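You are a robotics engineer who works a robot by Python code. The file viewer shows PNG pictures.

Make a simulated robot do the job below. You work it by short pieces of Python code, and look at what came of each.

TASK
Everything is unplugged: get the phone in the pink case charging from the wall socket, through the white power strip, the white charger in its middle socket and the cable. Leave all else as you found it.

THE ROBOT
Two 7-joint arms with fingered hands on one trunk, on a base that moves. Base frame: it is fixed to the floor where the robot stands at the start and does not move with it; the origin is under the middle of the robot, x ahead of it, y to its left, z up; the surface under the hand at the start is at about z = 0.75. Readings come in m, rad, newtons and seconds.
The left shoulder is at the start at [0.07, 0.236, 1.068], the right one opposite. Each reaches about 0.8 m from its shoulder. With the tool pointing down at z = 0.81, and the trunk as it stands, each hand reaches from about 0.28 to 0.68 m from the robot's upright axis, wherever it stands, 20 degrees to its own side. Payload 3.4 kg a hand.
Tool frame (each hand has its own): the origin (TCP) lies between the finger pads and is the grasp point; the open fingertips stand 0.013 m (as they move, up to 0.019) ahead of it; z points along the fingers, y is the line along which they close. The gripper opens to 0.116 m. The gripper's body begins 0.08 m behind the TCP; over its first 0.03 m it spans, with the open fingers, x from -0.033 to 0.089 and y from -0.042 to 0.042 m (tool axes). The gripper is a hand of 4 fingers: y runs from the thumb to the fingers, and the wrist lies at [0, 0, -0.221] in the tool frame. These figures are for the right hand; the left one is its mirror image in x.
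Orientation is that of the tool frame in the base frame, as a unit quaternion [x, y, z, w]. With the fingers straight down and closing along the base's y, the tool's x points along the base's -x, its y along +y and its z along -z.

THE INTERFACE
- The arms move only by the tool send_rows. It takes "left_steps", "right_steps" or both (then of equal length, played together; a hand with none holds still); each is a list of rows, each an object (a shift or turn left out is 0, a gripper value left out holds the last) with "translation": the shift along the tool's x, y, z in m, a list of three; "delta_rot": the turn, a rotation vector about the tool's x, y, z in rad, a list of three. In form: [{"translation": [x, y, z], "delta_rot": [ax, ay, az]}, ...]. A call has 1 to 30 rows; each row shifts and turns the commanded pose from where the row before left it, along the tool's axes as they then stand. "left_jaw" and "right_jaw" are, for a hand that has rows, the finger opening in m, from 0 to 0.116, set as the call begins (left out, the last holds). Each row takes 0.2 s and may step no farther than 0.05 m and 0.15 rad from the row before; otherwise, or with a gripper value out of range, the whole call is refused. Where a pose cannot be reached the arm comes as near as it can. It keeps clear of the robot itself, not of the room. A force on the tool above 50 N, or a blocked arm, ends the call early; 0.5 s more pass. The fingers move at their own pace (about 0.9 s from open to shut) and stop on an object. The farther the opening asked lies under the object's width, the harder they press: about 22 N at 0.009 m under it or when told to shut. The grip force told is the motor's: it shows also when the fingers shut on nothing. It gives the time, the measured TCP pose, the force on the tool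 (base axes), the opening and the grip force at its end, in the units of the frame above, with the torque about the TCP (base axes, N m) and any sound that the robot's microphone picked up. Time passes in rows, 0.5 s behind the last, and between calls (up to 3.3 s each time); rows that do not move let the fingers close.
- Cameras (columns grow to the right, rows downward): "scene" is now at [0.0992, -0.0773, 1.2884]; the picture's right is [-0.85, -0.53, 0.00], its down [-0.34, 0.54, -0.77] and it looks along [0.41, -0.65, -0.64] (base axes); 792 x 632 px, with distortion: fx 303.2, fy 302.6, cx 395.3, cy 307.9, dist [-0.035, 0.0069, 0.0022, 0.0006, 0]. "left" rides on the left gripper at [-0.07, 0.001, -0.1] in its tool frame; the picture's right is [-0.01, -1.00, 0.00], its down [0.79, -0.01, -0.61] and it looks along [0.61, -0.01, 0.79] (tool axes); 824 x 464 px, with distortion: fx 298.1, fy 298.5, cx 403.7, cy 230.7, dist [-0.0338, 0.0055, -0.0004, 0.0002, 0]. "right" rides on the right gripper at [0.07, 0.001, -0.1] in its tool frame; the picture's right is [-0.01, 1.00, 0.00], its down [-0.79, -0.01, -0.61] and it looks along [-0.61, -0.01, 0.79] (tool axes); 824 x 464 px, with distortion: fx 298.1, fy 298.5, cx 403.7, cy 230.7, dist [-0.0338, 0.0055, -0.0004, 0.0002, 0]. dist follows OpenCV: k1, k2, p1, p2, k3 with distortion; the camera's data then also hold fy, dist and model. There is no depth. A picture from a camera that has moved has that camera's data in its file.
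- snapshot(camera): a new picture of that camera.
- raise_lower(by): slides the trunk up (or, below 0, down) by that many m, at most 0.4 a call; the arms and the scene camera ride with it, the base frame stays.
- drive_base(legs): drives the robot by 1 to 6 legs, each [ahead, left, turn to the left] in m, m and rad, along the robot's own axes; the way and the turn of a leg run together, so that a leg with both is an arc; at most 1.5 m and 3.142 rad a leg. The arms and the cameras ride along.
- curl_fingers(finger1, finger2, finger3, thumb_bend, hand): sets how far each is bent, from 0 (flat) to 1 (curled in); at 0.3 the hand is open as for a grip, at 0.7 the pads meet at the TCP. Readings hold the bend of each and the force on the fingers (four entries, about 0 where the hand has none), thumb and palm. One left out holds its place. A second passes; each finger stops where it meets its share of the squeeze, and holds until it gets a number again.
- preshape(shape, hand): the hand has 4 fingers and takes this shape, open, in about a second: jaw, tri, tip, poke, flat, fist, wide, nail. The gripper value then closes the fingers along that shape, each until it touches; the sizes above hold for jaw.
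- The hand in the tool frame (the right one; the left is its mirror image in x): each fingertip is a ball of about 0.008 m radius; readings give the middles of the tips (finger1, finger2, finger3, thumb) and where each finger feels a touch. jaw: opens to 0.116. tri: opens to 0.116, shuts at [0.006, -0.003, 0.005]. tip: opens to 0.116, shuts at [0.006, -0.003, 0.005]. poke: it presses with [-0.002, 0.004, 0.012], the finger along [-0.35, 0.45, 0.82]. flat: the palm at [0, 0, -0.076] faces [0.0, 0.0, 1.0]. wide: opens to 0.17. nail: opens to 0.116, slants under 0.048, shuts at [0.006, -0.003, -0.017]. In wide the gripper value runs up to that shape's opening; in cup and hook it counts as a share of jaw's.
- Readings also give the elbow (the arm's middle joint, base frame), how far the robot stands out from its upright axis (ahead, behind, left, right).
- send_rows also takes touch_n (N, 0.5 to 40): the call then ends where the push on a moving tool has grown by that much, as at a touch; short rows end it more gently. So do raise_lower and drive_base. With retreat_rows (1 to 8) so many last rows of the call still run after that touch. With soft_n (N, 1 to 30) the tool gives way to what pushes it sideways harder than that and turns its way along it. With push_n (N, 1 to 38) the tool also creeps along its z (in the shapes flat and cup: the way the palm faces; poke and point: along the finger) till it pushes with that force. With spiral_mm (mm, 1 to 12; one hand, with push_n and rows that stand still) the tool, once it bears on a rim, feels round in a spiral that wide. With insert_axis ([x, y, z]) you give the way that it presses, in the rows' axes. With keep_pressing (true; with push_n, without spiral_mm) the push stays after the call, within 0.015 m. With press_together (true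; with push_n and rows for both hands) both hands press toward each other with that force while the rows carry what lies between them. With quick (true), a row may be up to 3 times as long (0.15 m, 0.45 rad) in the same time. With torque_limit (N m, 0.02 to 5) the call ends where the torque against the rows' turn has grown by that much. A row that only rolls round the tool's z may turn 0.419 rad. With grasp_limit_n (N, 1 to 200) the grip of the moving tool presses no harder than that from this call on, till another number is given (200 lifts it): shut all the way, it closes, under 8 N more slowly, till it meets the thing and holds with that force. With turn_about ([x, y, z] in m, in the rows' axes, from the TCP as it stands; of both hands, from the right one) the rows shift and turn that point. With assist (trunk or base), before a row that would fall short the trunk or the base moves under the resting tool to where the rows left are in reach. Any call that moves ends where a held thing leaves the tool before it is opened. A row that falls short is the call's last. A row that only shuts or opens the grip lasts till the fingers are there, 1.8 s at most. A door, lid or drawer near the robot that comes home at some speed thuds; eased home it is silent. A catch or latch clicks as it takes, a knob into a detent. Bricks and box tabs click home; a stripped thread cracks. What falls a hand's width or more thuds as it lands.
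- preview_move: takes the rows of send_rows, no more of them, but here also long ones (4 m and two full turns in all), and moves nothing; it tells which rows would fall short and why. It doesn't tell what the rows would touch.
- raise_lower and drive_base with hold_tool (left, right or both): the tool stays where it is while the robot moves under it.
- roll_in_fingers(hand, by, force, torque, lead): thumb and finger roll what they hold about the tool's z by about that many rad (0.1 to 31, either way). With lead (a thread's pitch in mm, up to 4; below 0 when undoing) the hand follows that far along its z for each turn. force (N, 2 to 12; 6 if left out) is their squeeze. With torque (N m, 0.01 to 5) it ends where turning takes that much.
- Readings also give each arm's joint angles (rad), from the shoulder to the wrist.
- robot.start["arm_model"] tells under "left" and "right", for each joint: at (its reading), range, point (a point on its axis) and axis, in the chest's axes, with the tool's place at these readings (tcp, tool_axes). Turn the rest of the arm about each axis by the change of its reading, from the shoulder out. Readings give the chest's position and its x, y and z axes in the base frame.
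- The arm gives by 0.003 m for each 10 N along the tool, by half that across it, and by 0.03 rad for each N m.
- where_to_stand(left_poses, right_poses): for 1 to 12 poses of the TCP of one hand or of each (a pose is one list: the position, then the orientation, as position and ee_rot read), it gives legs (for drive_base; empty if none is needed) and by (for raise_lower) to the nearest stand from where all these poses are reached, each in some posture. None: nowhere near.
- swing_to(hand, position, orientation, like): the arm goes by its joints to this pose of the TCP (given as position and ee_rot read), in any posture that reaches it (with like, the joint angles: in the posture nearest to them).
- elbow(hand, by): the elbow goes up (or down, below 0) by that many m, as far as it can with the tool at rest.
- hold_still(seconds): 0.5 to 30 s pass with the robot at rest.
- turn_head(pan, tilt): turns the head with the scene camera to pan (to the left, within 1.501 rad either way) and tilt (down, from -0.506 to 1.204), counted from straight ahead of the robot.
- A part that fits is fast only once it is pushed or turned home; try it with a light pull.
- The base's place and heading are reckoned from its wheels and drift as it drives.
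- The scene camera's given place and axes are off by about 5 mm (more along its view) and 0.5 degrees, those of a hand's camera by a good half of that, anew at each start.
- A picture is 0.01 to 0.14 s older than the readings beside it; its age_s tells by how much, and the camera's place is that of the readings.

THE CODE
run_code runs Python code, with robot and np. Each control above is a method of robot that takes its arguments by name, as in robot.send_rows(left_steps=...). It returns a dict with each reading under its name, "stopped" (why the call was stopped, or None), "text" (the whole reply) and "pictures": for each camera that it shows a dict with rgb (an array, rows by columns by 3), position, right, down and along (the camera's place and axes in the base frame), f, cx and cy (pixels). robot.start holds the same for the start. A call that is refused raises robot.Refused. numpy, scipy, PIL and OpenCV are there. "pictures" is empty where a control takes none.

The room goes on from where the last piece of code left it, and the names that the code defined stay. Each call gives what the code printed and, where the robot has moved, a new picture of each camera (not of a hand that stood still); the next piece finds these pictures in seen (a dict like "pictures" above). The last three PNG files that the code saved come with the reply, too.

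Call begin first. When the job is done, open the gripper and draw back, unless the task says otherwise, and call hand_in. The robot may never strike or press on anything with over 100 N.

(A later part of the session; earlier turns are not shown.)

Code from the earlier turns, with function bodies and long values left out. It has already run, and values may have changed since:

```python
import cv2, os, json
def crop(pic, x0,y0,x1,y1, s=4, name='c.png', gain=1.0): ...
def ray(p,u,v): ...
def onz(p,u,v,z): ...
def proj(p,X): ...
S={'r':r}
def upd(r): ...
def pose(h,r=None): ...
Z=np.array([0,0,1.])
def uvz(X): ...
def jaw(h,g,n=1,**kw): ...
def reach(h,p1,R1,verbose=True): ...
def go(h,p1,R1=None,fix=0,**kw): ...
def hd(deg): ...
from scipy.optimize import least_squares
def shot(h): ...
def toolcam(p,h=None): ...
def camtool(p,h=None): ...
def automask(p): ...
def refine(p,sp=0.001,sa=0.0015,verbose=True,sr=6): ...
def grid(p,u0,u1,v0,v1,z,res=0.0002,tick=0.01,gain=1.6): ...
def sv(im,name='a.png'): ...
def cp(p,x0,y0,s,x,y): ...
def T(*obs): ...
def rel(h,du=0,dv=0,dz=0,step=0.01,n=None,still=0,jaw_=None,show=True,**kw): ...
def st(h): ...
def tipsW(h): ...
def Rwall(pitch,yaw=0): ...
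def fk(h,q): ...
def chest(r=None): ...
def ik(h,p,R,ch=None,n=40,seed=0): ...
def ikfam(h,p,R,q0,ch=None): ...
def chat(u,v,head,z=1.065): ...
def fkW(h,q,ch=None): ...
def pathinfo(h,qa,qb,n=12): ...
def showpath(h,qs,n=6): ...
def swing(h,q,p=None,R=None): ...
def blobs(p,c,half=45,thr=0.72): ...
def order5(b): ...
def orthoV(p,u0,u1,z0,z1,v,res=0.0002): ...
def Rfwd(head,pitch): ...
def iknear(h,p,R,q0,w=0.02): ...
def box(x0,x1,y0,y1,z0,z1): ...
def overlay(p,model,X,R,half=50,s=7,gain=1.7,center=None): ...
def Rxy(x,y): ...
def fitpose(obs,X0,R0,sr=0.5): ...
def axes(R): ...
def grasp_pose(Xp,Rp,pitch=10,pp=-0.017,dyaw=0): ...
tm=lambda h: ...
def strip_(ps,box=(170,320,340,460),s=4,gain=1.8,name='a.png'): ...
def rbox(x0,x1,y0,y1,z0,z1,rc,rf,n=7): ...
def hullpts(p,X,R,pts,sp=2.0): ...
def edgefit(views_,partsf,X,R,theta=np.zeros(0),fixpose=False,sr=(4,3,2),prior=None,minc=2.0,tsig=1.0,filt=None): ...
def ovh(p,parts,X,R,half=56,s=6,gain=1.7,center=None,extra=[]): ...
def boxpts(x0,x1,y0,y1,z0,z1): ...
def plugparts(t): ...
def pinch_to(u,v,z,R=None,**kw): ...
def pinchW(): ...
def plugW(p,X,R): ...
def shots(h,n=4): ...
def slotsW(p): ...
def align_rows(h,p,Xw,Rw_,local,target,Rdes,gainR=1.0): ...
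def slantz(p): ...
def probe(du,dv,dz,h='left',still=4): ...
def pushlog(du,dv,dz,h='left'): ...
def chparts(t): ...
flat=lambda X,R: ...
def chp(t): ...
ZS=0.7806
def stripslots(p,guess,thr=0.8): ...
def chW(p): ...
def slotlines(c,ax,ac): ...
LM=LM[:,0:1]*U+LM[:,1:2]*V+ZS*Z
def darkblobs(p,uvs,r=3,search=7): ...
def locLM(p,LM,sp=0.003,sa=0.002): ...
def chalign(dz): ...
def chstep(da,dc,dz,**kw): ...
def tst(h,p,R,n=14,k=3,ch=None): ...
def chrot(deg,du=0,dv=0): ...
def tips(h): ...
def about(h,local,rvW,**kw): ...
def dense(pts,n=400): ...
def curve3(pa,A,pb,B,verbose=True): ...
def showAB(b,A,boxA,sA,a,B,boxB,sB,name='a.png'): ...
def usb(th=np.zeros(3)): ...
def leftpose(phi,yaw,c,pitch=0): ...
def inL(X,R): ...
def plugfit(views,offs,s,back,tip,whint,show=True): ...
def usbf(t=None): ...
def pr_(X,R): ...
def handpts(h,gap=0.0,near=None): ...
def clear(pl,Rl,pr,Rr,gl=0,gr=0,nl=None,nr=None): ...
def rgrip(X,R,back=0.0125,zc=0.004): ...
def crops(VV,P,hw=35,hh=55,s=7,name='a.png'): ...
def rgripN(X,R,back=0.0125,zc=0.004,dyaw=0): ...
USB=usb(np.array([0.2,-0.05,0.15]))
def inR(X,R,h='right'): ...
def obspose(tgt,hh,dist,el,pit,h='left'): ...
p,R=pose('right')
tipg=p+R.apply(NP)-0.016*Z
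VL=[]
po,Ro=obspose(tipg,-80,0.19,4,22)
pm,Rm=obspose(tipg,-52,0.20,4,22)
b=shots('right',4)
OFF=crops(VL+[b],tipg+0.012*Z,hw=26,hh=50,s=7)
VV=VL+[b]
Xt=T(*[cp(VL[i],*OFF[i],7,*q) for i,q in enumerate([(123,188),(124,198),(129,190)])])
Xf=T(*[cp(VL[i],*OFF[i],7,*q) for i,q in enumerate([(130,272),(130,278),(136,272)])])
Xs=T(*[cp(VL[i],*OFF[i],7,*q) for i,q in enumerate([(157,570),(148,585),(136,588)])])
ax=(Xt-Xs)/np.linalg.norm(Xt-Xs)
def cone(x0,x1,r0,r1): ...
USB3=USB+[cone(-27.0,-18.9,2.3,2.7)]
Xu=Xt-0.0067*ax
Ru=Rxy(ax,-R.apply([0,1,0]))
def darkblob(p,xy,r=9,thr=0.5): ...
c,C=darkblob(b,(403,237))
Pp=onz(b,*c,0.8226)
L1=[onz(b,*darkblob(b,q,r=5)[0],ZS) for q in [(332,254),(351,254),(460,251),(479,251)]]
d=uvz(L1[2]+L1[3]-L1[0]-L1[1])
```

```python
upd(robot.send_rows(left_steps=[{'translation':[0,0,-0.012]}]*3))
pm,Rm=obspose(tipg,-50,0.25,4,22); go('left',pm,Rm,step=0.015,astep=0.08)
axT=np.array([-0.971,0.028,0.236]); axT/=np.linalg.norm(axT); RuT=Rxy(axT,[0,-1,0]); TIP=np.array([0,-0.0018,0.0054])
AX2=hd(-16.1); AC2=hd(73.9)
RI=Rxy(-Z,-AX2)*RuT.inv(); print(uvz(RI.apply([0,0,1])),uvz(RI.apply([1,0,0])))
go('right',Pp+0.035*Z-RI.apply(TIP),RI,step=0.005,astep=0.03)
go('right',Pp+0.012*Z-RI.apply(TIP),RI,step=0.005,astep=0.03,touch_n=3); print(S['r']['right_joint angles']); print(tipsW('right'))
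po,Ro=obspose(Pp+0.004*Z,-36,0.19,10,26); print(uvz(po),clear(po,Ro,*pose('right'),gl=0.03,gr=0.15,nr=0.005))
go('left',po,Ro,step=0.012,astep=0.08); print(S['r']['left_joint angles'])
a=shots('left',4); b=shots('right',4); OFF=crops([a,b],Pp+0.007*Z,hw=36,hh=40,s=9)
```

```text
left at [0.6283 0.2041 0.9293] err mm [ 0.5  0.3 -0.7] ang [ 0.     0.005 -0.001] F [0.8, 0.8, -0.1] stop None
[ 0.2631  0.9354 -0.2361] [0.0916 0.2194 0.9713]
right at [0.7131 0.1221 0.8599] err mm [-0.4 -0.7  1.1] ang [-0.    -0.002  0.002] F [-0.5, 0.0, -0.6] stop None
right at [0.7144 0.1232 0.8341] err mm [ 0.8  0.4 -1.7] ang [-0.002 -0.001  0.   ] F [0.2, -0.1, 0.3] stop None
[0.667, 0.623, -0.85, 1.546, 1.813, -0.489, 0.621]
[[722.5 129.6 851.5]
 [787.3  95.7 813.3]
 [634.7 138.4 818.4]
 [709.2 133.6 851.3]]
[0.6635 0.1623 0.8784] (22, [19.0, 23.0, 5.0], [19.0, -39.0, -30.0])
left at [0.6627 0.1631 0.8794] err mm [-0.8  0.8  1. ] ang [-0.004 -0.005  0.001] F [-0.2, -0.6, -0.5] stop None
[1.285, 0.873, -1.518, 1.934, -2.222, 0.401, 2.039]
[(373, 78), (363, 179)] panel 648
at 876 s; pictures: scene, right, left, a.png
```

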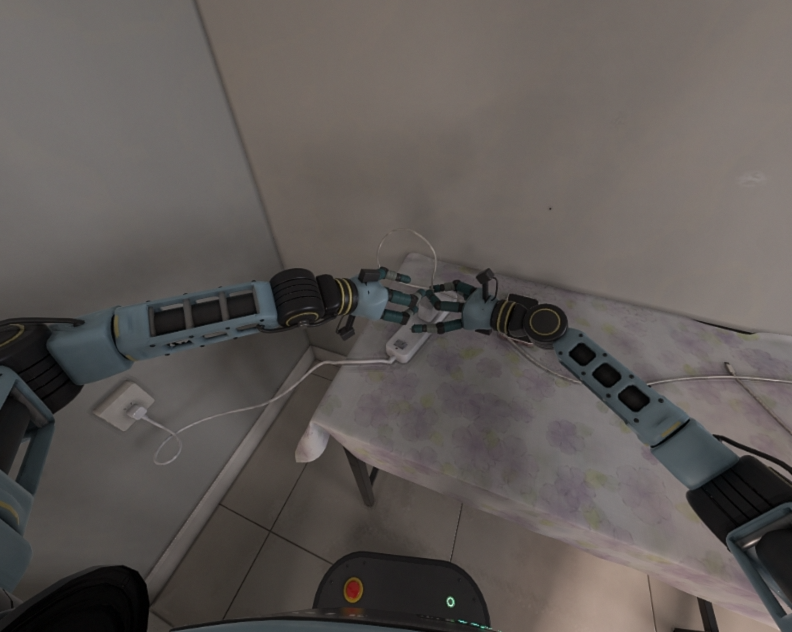

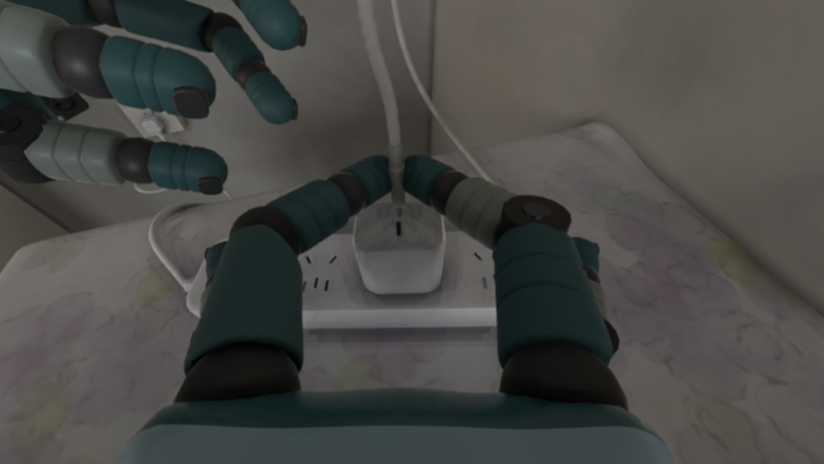

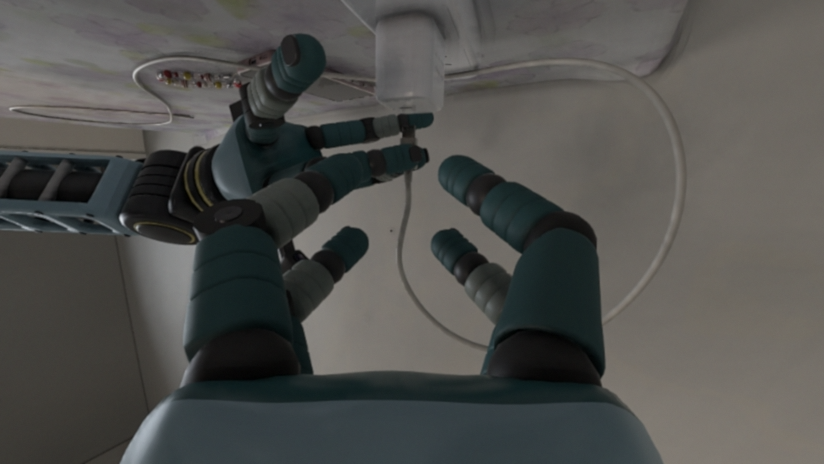

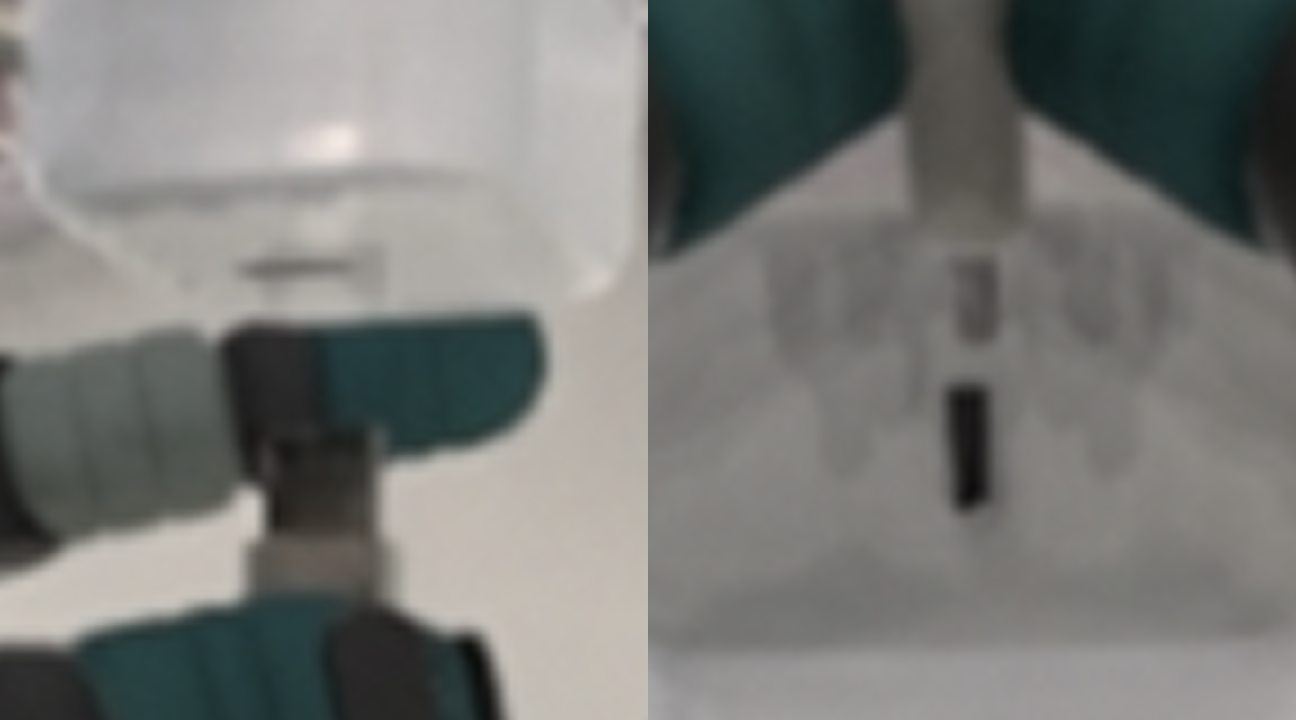

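```python
def onray(p,uv,X):
    o,d=ray(p,*uv); d=d/np.linalg.norm(d); return o+d*((X-o)@d)
def reloff(a,pa,ta,b,pb,tb,P,E,near=np.zeros(3),wb=0.3):
    Pa=onray(a,pa,P); Pb=onray(b,pb,P); E=np.array(E)
    f=lambda x:np.r_[proj(a,Pa+x@E/1000)-ta,(proj(b,Pb+x@E/1000+near)-tb)*[1,wb]]
    s=least_squares(f,np.zeros(3)); print('offset',np.round(s.x,2),'res',np.round(s.fun,1)); return s.x
def q_(i,s,x,y): return np.array(cp(None,*OFF[i],s,x,y)[1:])
E3=[AX2,AC2,Z]
cb,_=darkblob(b,(398.5,229),r=9); print(cb)
x=reloff(a,q_(0,9,300,267),q_(0,9,322,437),b,cb,q_(1,9,327,345),Pp,E3,near=-0.00413*AC2)
def stepW(h,dW,step=0.002,still=1,**kw):
    d=uvz(dW); return rel(h,*d,step=step,still=still,show=False,**kw)
stepW('right',-(x[0]*AX2+x[1]*AC2+(x[2]-3.5)*Z)/1000); st('right')
a=shots('left',4); b=shots('right',4); OFF=crops([a,b],Pp+0.004*Z,hw=26,hh=28,s=13)
```

```text
[398.2916 228.0193]
offset [ 0.86  1.46 10.78] res [-0. -0.  0. -0.]
right uvz=[712.2 122.1 828.9] F=[-0.1 -0.2 -0.7] T=[ 0.   -0.01 -0.03] gap=0.0003 gf=20.6 ff=[20.3, 0.0, 0.0, 0.0, 20.3, 0.1] stop=None
     right_touch : [[0.0178, 0.0013, 0.0044], None, None, [0.0181, -0.0056, 0.0047]]
[(383, 85), (374, 186)] panel 676
at 877 s; pictures: scene, right, a.png
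```

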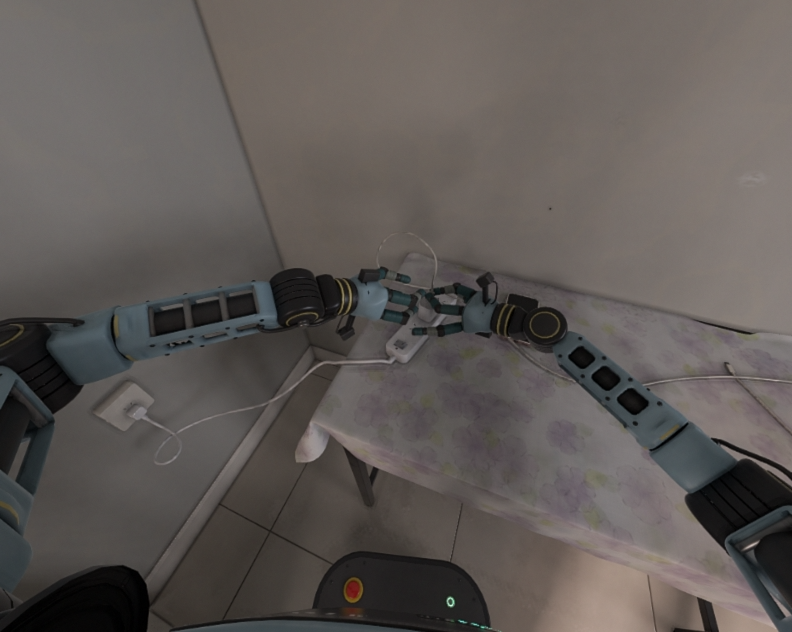

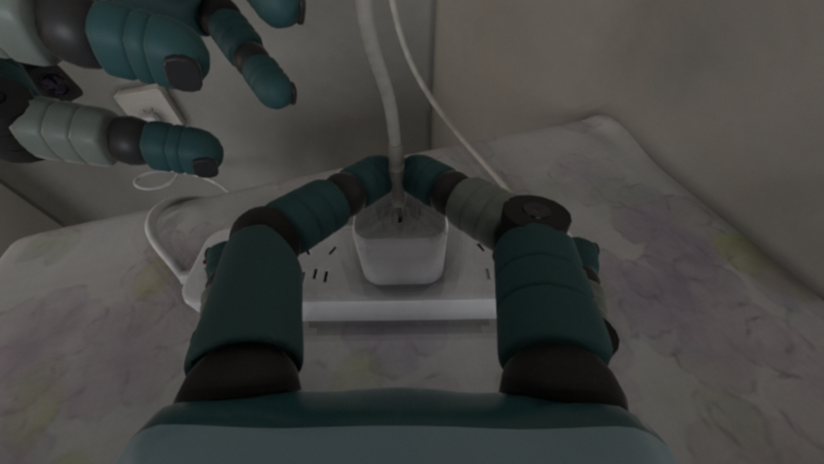

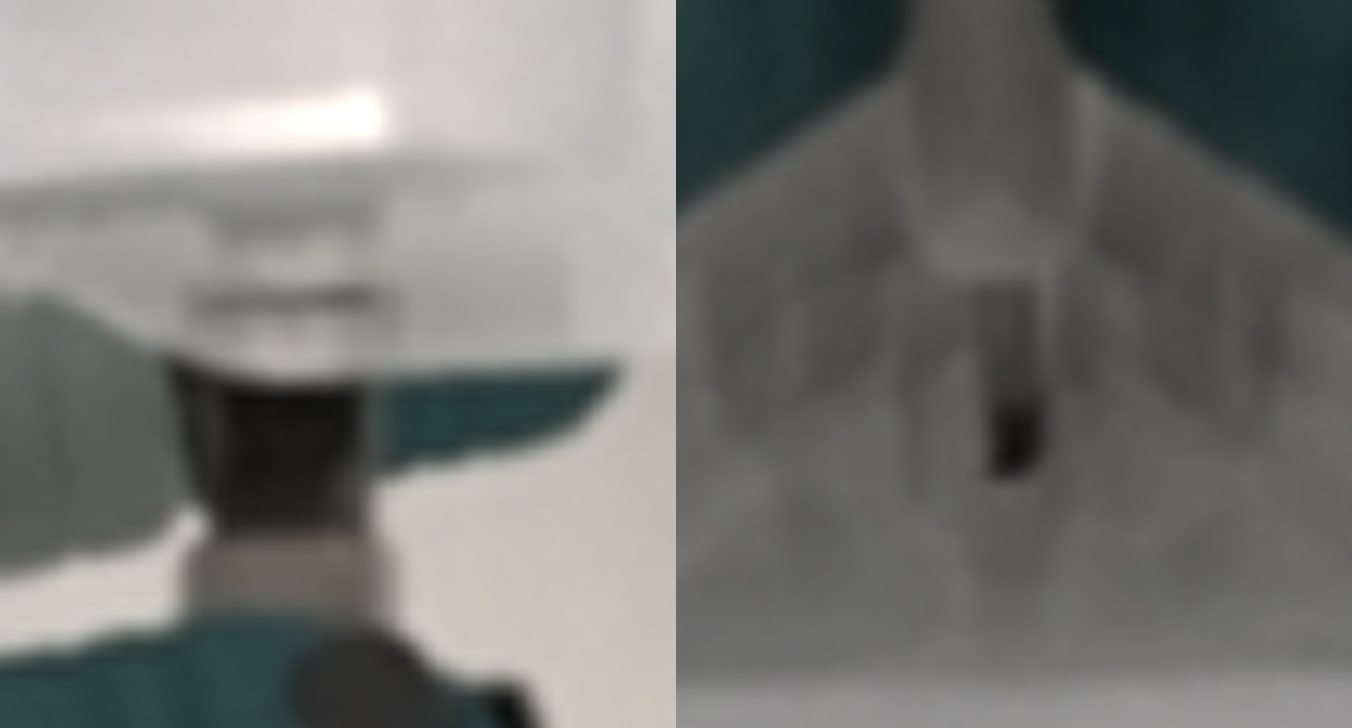

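```python
def plog(h,dW,cam=None):
    r=stepW(h,dW,step=0.001,still=2); F=uvz(r.get(h+'_mean force',r[h+'_force']))
    print(np.round(uvz(dW)*1000,1),'F',np.round(F,1),'p',np.round(uvz(r[h+'_position'])*1000,1),r[h+'_finger forces'],r['stopped'],r.get('heard','')); return F
F=plog('right',-0.0003*AC2+0.0001*AX2-0.002*Z); As=[shots('left',2)]; Bs=[shots('right',2)]
for i in range(4):
    F=plog('right',-0.0012*Z); As.append(shots('left',2)); Bs.append(shots('right',2))
    if F[2]>3.5: break
strip_(As,box=(90,140,388,428),s=7,gain=1.8,name='a.png'); strip_(Bs,box=(185,235,380,420),s=7,gain=2.4,name='b.png')
```

```text
[ 0.  -0.3 -2. ] F [ 0.6 -0.2  0. ] p [712.5 121.  824.8] [20.3, 0.0, 0.1, 0.1, 20.3, 0.1] None 
[ 0.   0.  -1.2] F [-0.3  0.   1. ] p [712.  121.4 824.4] [20.4, 0.0, 0.1, 0.1, 20.4, 0.0] None 
[ 0.   0.  -1.2] F [ 0.8 -0.1  2.5] p [711.  121.2 824.1] [20.8, 0.0, 0.1, 0.0, 19.9, 0.0] None 
[ 0.   0.  -1.2] F [-0.2  0.1  4.5] p [712.8 121.7 824.4] [20.5, 0.1, 0.1, 0.0, 20.8, 0.1] None
at 881 s; pictures: scene, right, a.png, b.png
```

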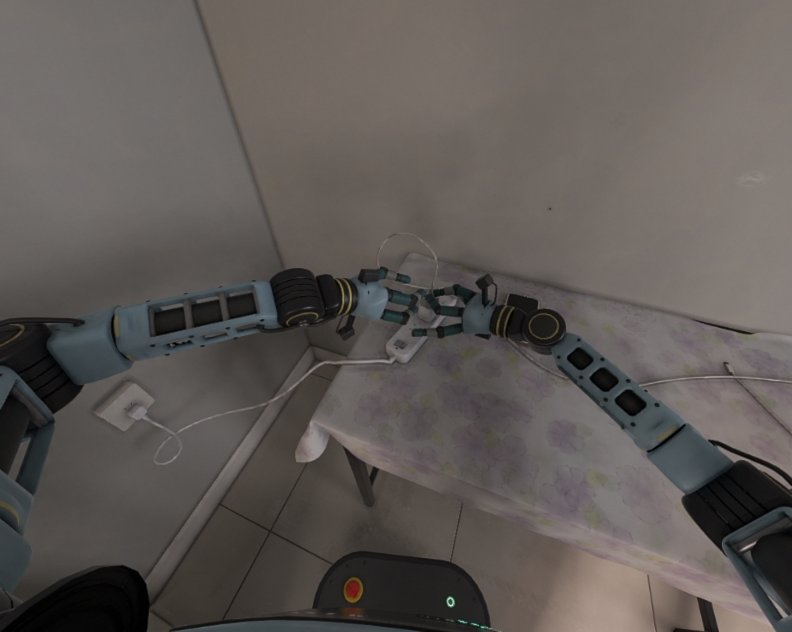

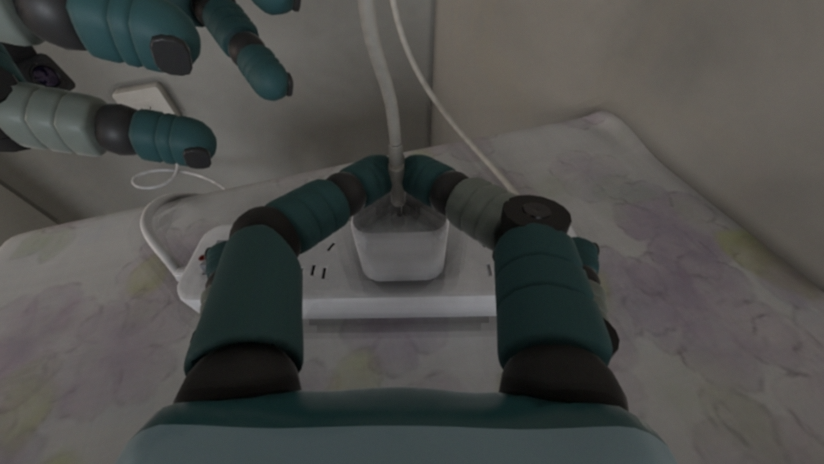

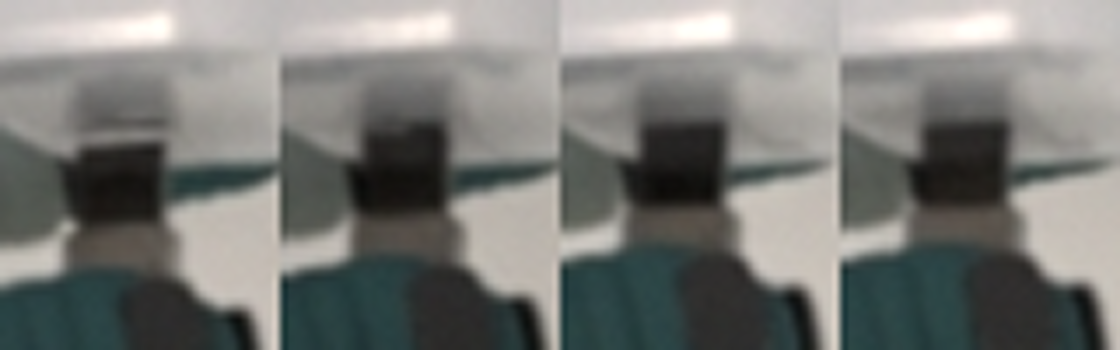

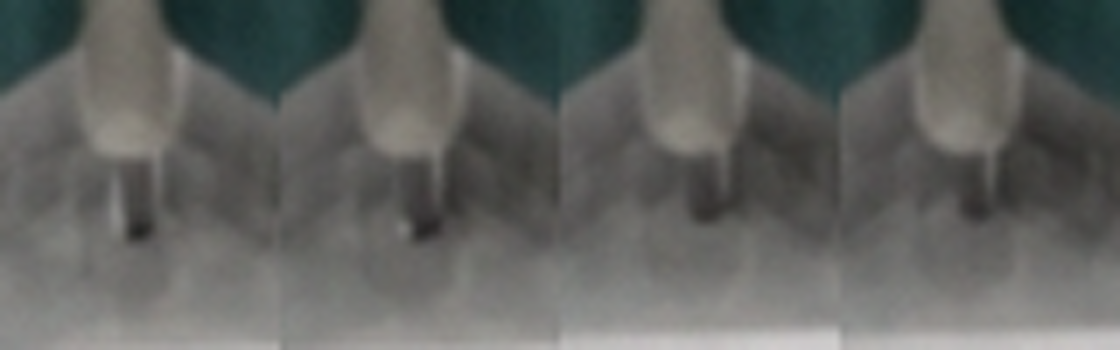

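```python
As=As[-1:];Bs=Bs[-1:]
for i in range(4):
    F=plog('right',-0.0012*Z); As.append(shots('left',2)); Bs.append(shots('right',2))
    if F[2]>10.5 or 'heard' in S['r']: break
strip_(As,box=(90,140,388,428),s=7,gain=1.8,name='a.png'); strip_(Bs,box=(185,235,380,420),s=7,gain=2.4,name='b.png')
```

```text
[ 0.   0.  -1.2] F [-0.6  0.8  5.8] p [712.6 120.  823.3] [20.3, 0.0, 0.0, 0.0, 21.0, 0.0] None 
[ 0.   0.  -1.2] F [0.3 0.5 6.1] p [711.6 120.7 822.8] [20.7, 0.0, 0.0, 0.1, 20.6, 0.1] None 
[ 0.   0.  -1.2] F [0.2 1.  8. ] p [711.8 120.6 822.4] [20.6, 0.0, 0.1, 0.0, 20.9, 0.0] None 
[ 0.   0.  -1.2] F [-0.2  0.9 11.3] p [712.2 120.9 821.5] [20.6, 0.0, 0.0, 0.0, 21.1, 0.0] None
at 885 s; pictures: scene, a.png, b.png
```

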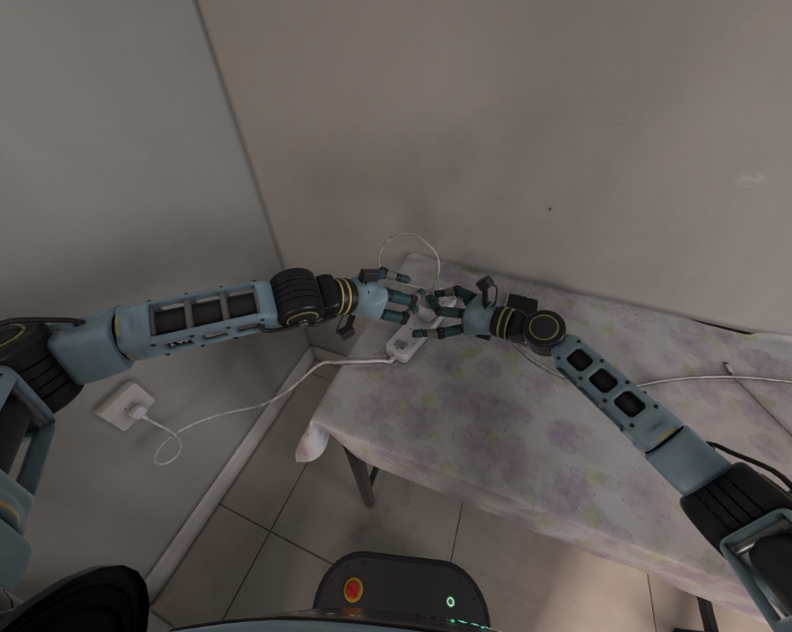

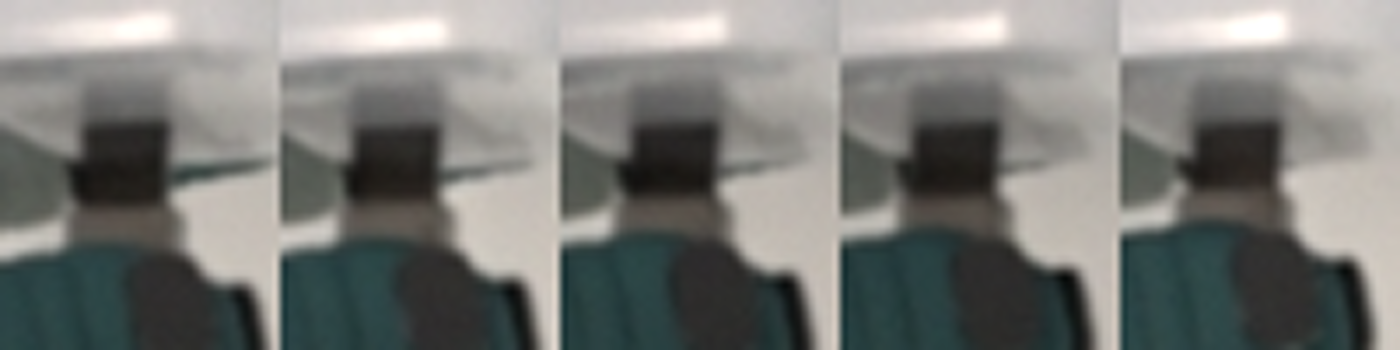

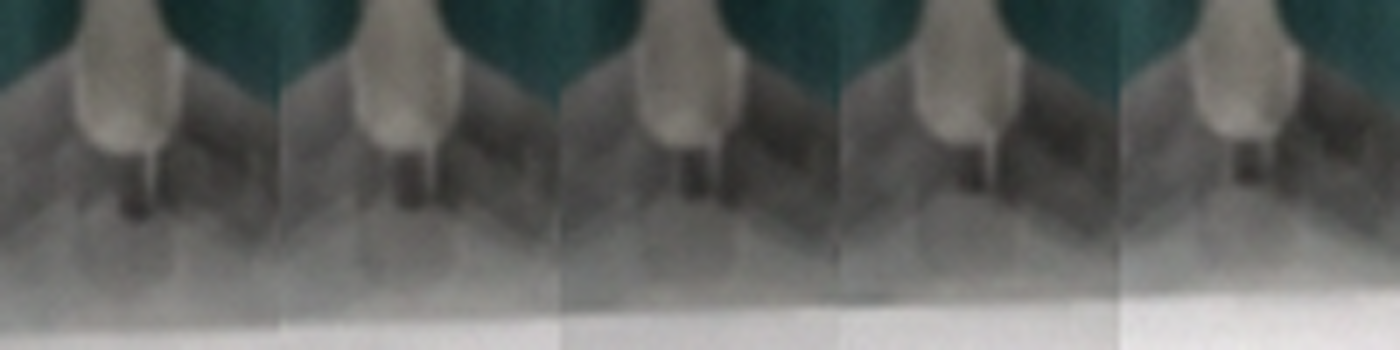

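```python
As=As[-1:];Bs=Bs[-1:]
for i in range(4):
    F=plog('right',-0.0012*Z); As.append(shots('left',2)); Bs.append(shots('right',2))
    if F[2]>17 or 'heard' in S['r']: break
strip_(As,box=(85,185,385,425),s=7,gain=1.8,name='a.png'); strip_(Bs,box=(135,235,380,420),s=7,gain=2.4,name='b.png')
```

```text
[ 0.   0.  -1.2] F [ 1.4  1.1 13.8] p [711.8 120.6 821. ] [21.1, 0.0, 0.1, 0.1, 20.6, 0.1] None 
[ 0.   0.  -1.2] F [ 1.3  1.1 14.7] p [711.9 119.9 820.3] [21.4, 0.0, 0.0, 0.0, 20.4, 0.1] None 
[ 0.   0.  -1.2] F [ 0.9  0.6 14.7] p [712.1 120.  820.1] [21.2, 0.1, 0.1, 0.0, 20.8, 0.0] None 
[ 0.   0.  -1.2] F [ 0.9  0.5 15.5] p [712.6 120.7 819.9] [21.6, 0.0, 0.0, 0.0, 20.8, 0.0] None
at 888 s; pictures: scene, a.png, b.png
```

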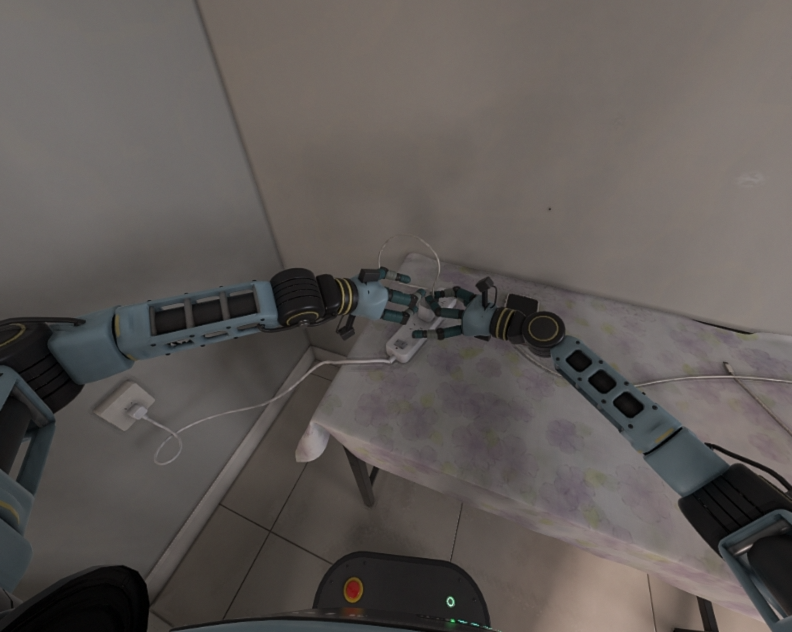

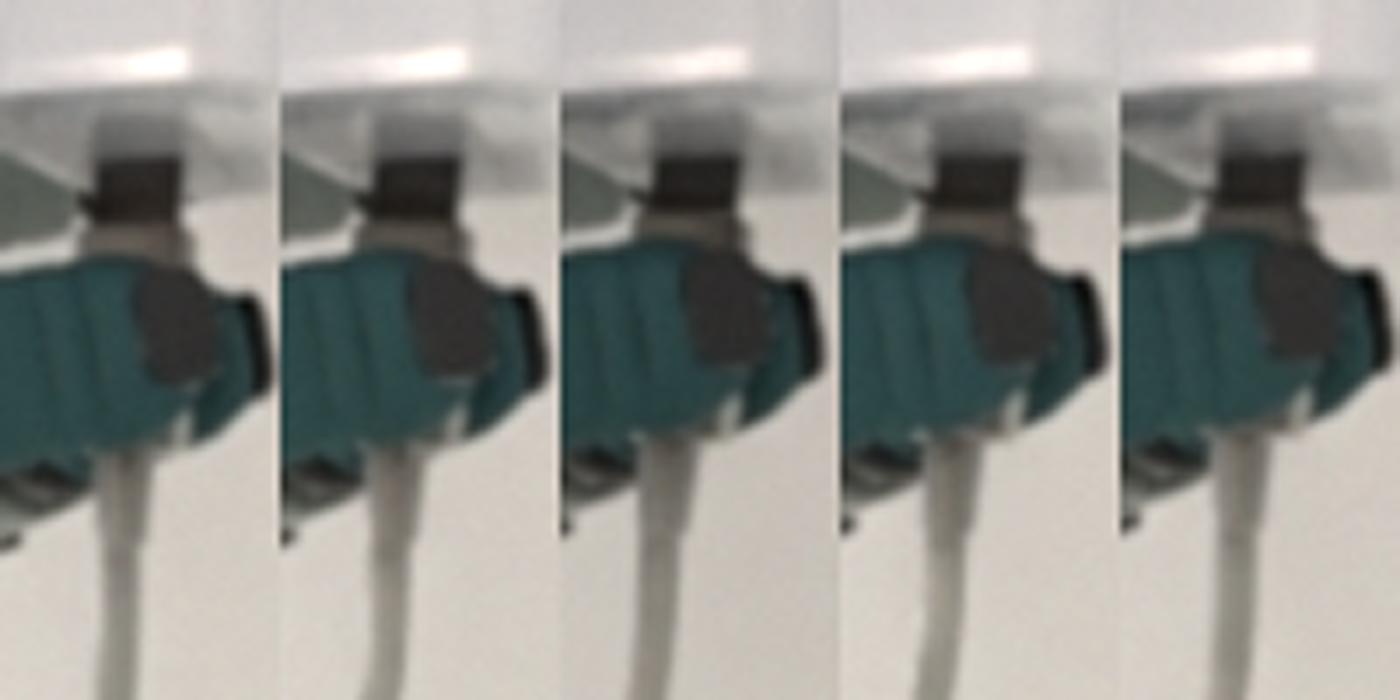

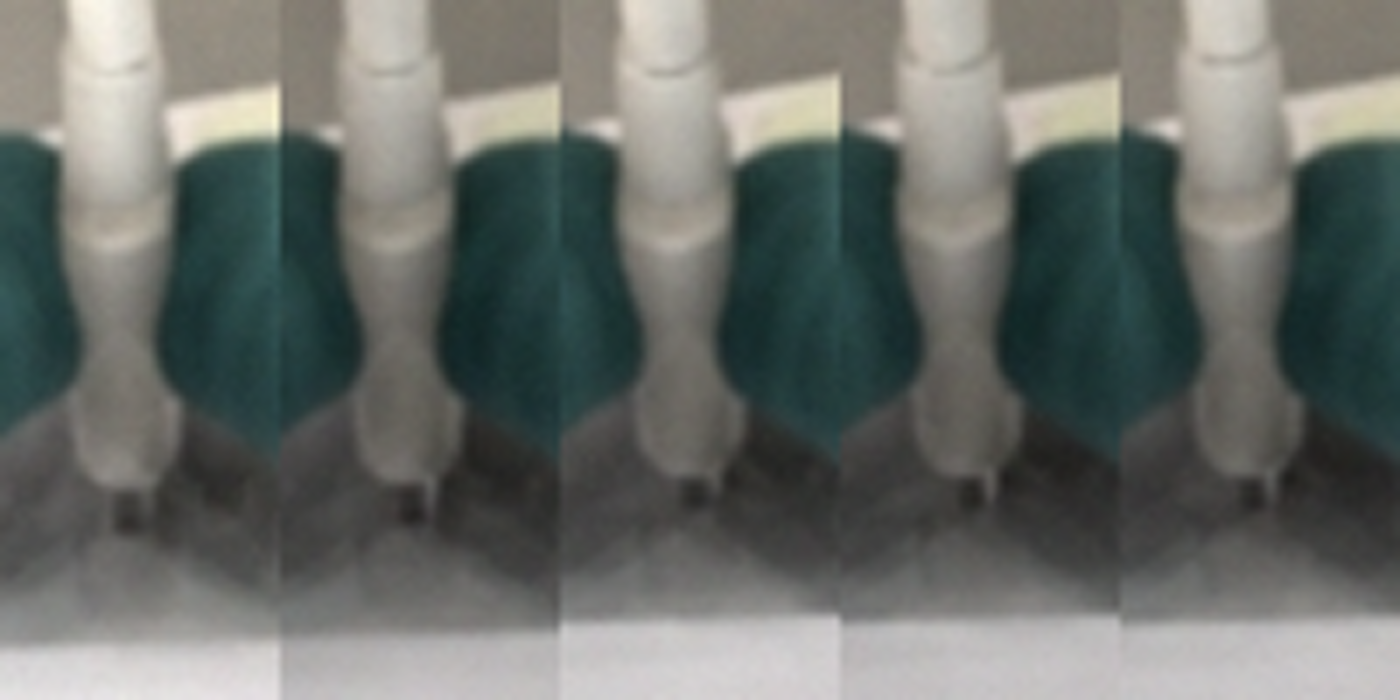

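```python
for i in range(4):
    F=plog('right',0.0015*Z)
    if F[2]<5: break
a=shots('left',4); b=shots('right',4)
def vline(p,P,H=0.034,hw=26,s=7,gain=1.8,ax=Z):
    c=proj(p,P+H/2*ax); x0,y0=int(c[0]-hw),int(c[1]-50)
    M=np.float32([[s,0,-(x0-0.5)*s-0.5],[0,s,-(y0-0.5)*s-0.5]]); im=np.clip(cv2.warpAffine(p['rgb'],M,(2*hw*s,100*s),flags=cv2.INTER_CUBIC)*gain,0,255).astype(np.uint8)
    uv=(proj(p,np.array([P,P+H*ax]))-[x0,y0]+0.5)*s-0.5; cv2.line(im,tuple(np.round(uv[0]*16).astype(int)),tuple(np.round(uv[1]*16).astype(int)),(255,40,40),1,cv2.LINE_AA,4)
    cv2.putText(im,f'{x0},{y0}',(4,14),0,0.5,(255,255,0),1); return im
Pa=onray(a,(404.5,107.5),Pp); Pb=onray(b,(398.5,203),Pp)
sv(np.hstack([vline(a,Pa,0.03),vline(b,Pb,0.03,gain=2.4)]),'a.png')
```

```text
[0.  0.  1.5] F [ 1.9  0.  14.2] p [712.4 120.8 819.9] [21.7, 0.0, 0.1, 0.0, 20.5, 0.0] None 
[0.  0.  1.5] F [ 0.6  0.5 12.6] p [712.5 120.7 819.9] [21.5, 0.0, 0.0, 0.0, 20.5, 0.0] None 
[0.  0.  1.5] F [ 1.8  1.1 10.5] p [712.2 120.4 820.1] [21.7, 0.0, 0.0, 0.0, 20.2, 0.0] None 
[0.  0.  1.5] F [0.6 0.4 6.8] p [712.  120.5 819.9] [21.0, 0.1, 0.1, 0.1, 20.6, 0.0] None
at 892 s; pictures: scene, a.png
```

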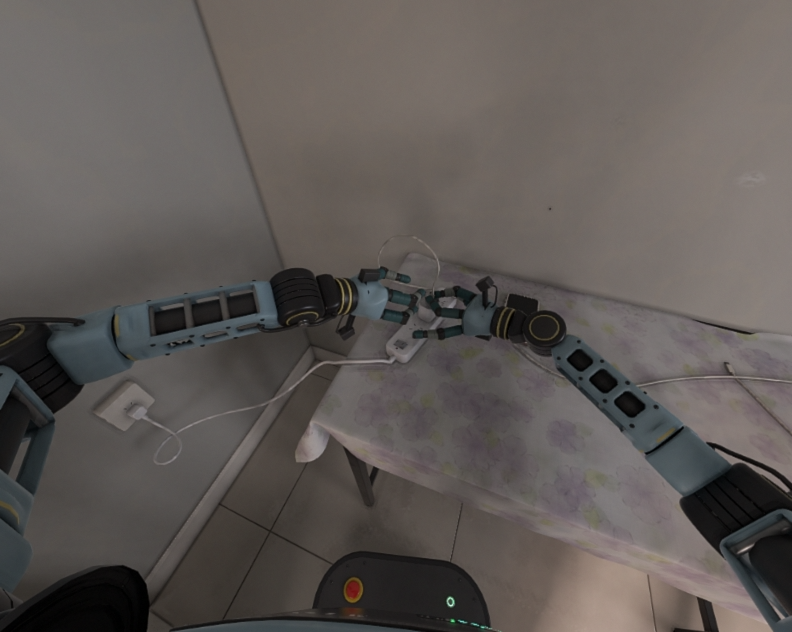

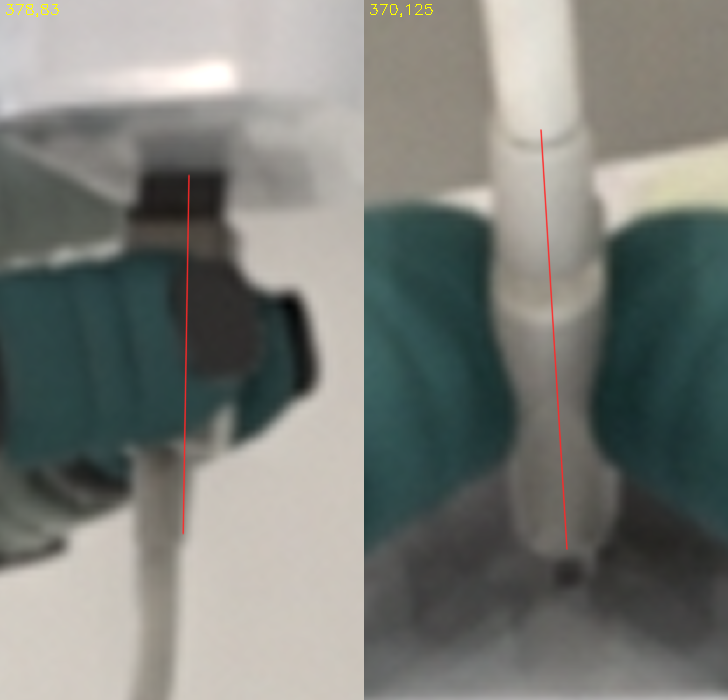

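```python
As=[shots('left',2)];Bs=[shots('right',2)]
F=plog('right',0.0012*AC2); As.append(shots('left',2)); Bs.append(shots('right',2))
for i in range(3):
    F=plog('right',-0.0018*Z+0.0002*AC2); As.append(shots('left',2)); Bs.append(shots('right',2))
    if 'heard' in S['r']: break
strip_(As,box=(85,185,385,425),s=7,gain=1.8,name='a.png'); strip_(Bs,box=(135,235,380,420),s=7,gain=2.4,name='b.png'); st('right')
```

```text
[0.3 1.2 0. ] F [ 0.7 -0.1  5.8] p [712.  120.9 820. ] [21.2, 0.0, 0.1, 0.1, 20.5, 0.0] None 
[ 0.1  0.2 -1.8] F [ 1.4 -0.6  9.5] p [711.5 120.5 820.3] [21.7, 0.1, 0.0, 0.1, 20.4, 0.1] None 
[ 0.1  0.2 -1.8] F [ 1.1 -0.  13.1] p [711.4 120.8 819.8] [22.0, 0.0, 0.0, 0.0, 20.4, 0.0] None 
[ 0.1  0.2 -1.8] F [ 2.4 -0.5 16.1] p [711.7 121.2 819.2] [22.1, 0.0, 0.0, 0.0, 20.5, 0.0] None 
right uvz=[711.7 121.2 819.2] F=[ 2.4 -0.5 16.1] T=[ 0.07 -0.02  0.03] gap=0.0003 gf=20.3 ff=[22.1, 0.0, 0.0, 0.0, 20.5, 0.0] stop=None
     right_touch : [[0.0182, 0.0014, 0.0035], None, None, [0.0197, -0.0053, 0.0033]]
at 896 s; pictures: scene, a.png, b.png
```

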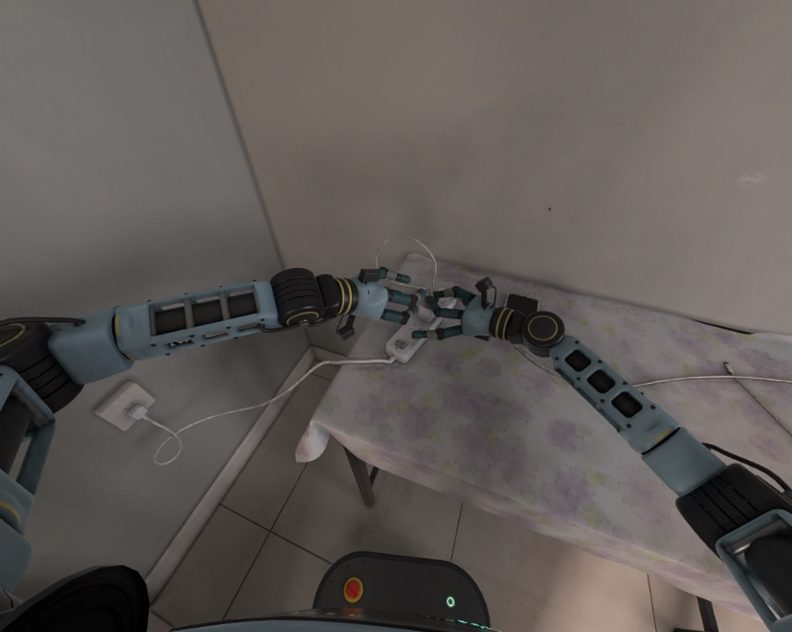

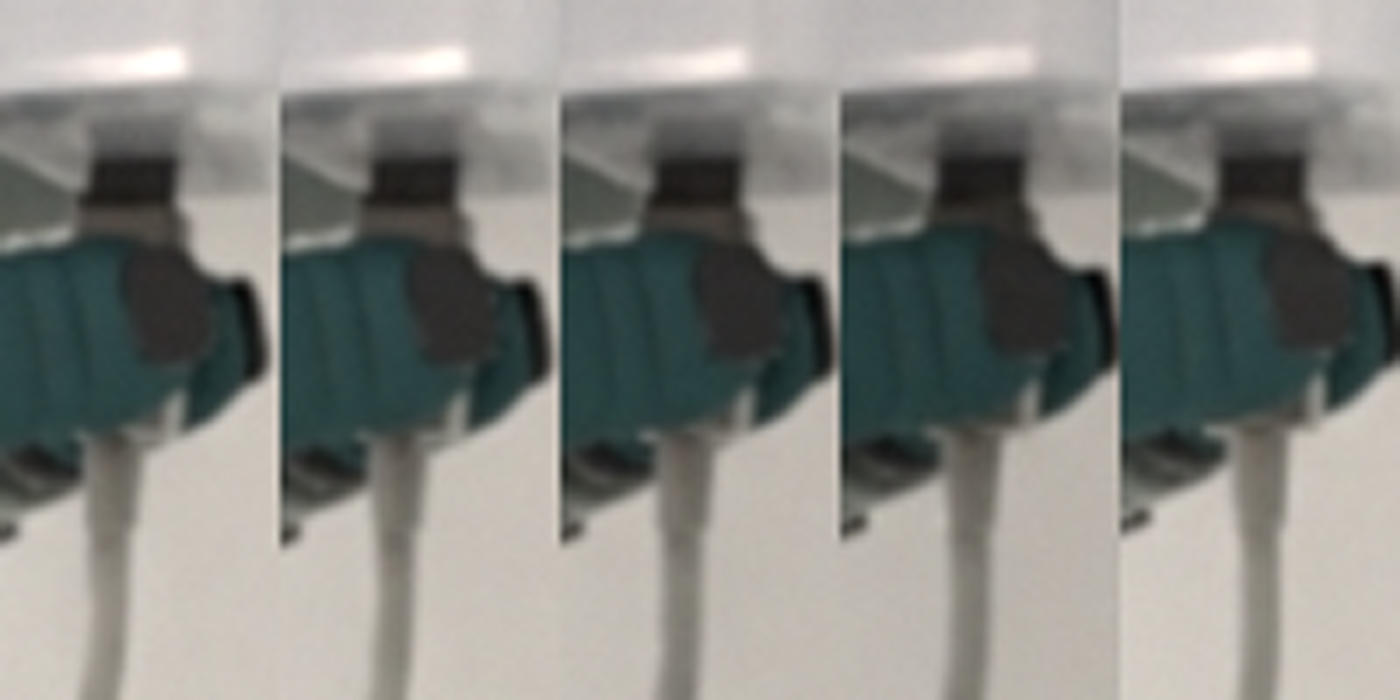

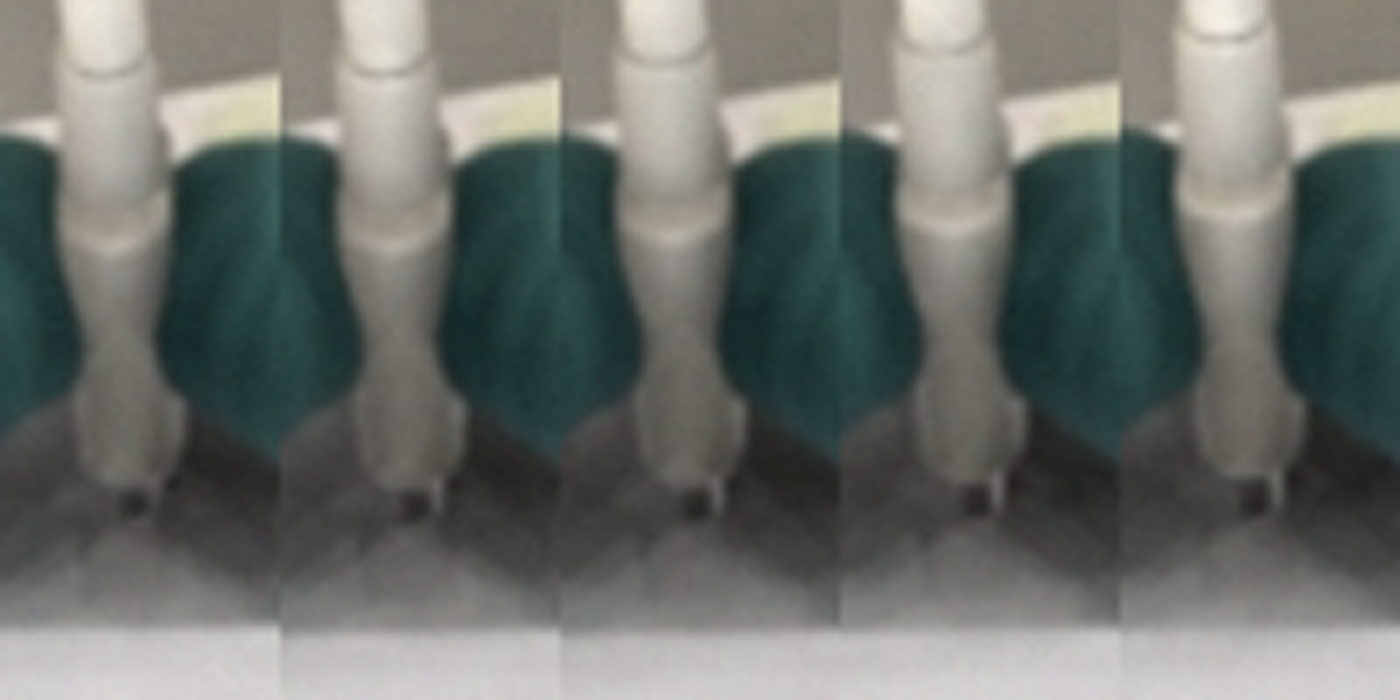

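```python
def meanF(h,t=1.2):
    r=upd(robot.hold_still(seconds=t)); F=np.array(r[h+'_mean force']); return F
F=plog('right',0.002*Z)
for i in range(4):
    F=meanF('right'); fa,fc=F@AX2,F@AC2; print('F along',round(fa,2),'across',round(fc,2),'z',round(F[2],2),'T',np.round(uvz(S['r']['right_torque']),3),S['r']['right_finger forces'],S['r'].get('heard',''))
    if abs(fa)<0.35 and abs(fc)<0.35: break
    stepW('right',np.clip(fa*0.0005,-0.0008,0.0008)*AX2+np.clip(fc*0.0005,-0.0008,0.0008)*AC2,still=0)
As=[As[-1],shots('left',2)];Bs=[Bs[-1],shots('right',2)]
strip_(As,box=(85,185,385,425),s=7,gain=1.8,name='a.png'); strip_(Bs,box=(135,235,380,420),s=7,gain=2.4,name='b.png')
```

```text
[0. 0. 2.] F [ 1.5 -0.2 13. ] p [711.8 121.3 819.2] [21.7, 0.0, 0.0, 0.0, 20.4, 0.0] None 
F along 1.05 across 0.44 z 12.66 T [ 0.104 -0.003  0.01 ] [21.9, 0.0, 0.0, 0.1, 20.6, 0.0] 
F along 1.24 across -0.06 z 12.6 T [ 0.078 -0.02   0.   ] [21.9, 0.0, 0.1, 0.0, 20.5, 0.0] 
F along -0.22 across -0.2 z 11.81 T [0.068 0.018 0.   ] [21.5, 0.0, 0.0, 0.1, 21.5, 0.0]
at 902 s; pictures: scene, a.png, b.png
```

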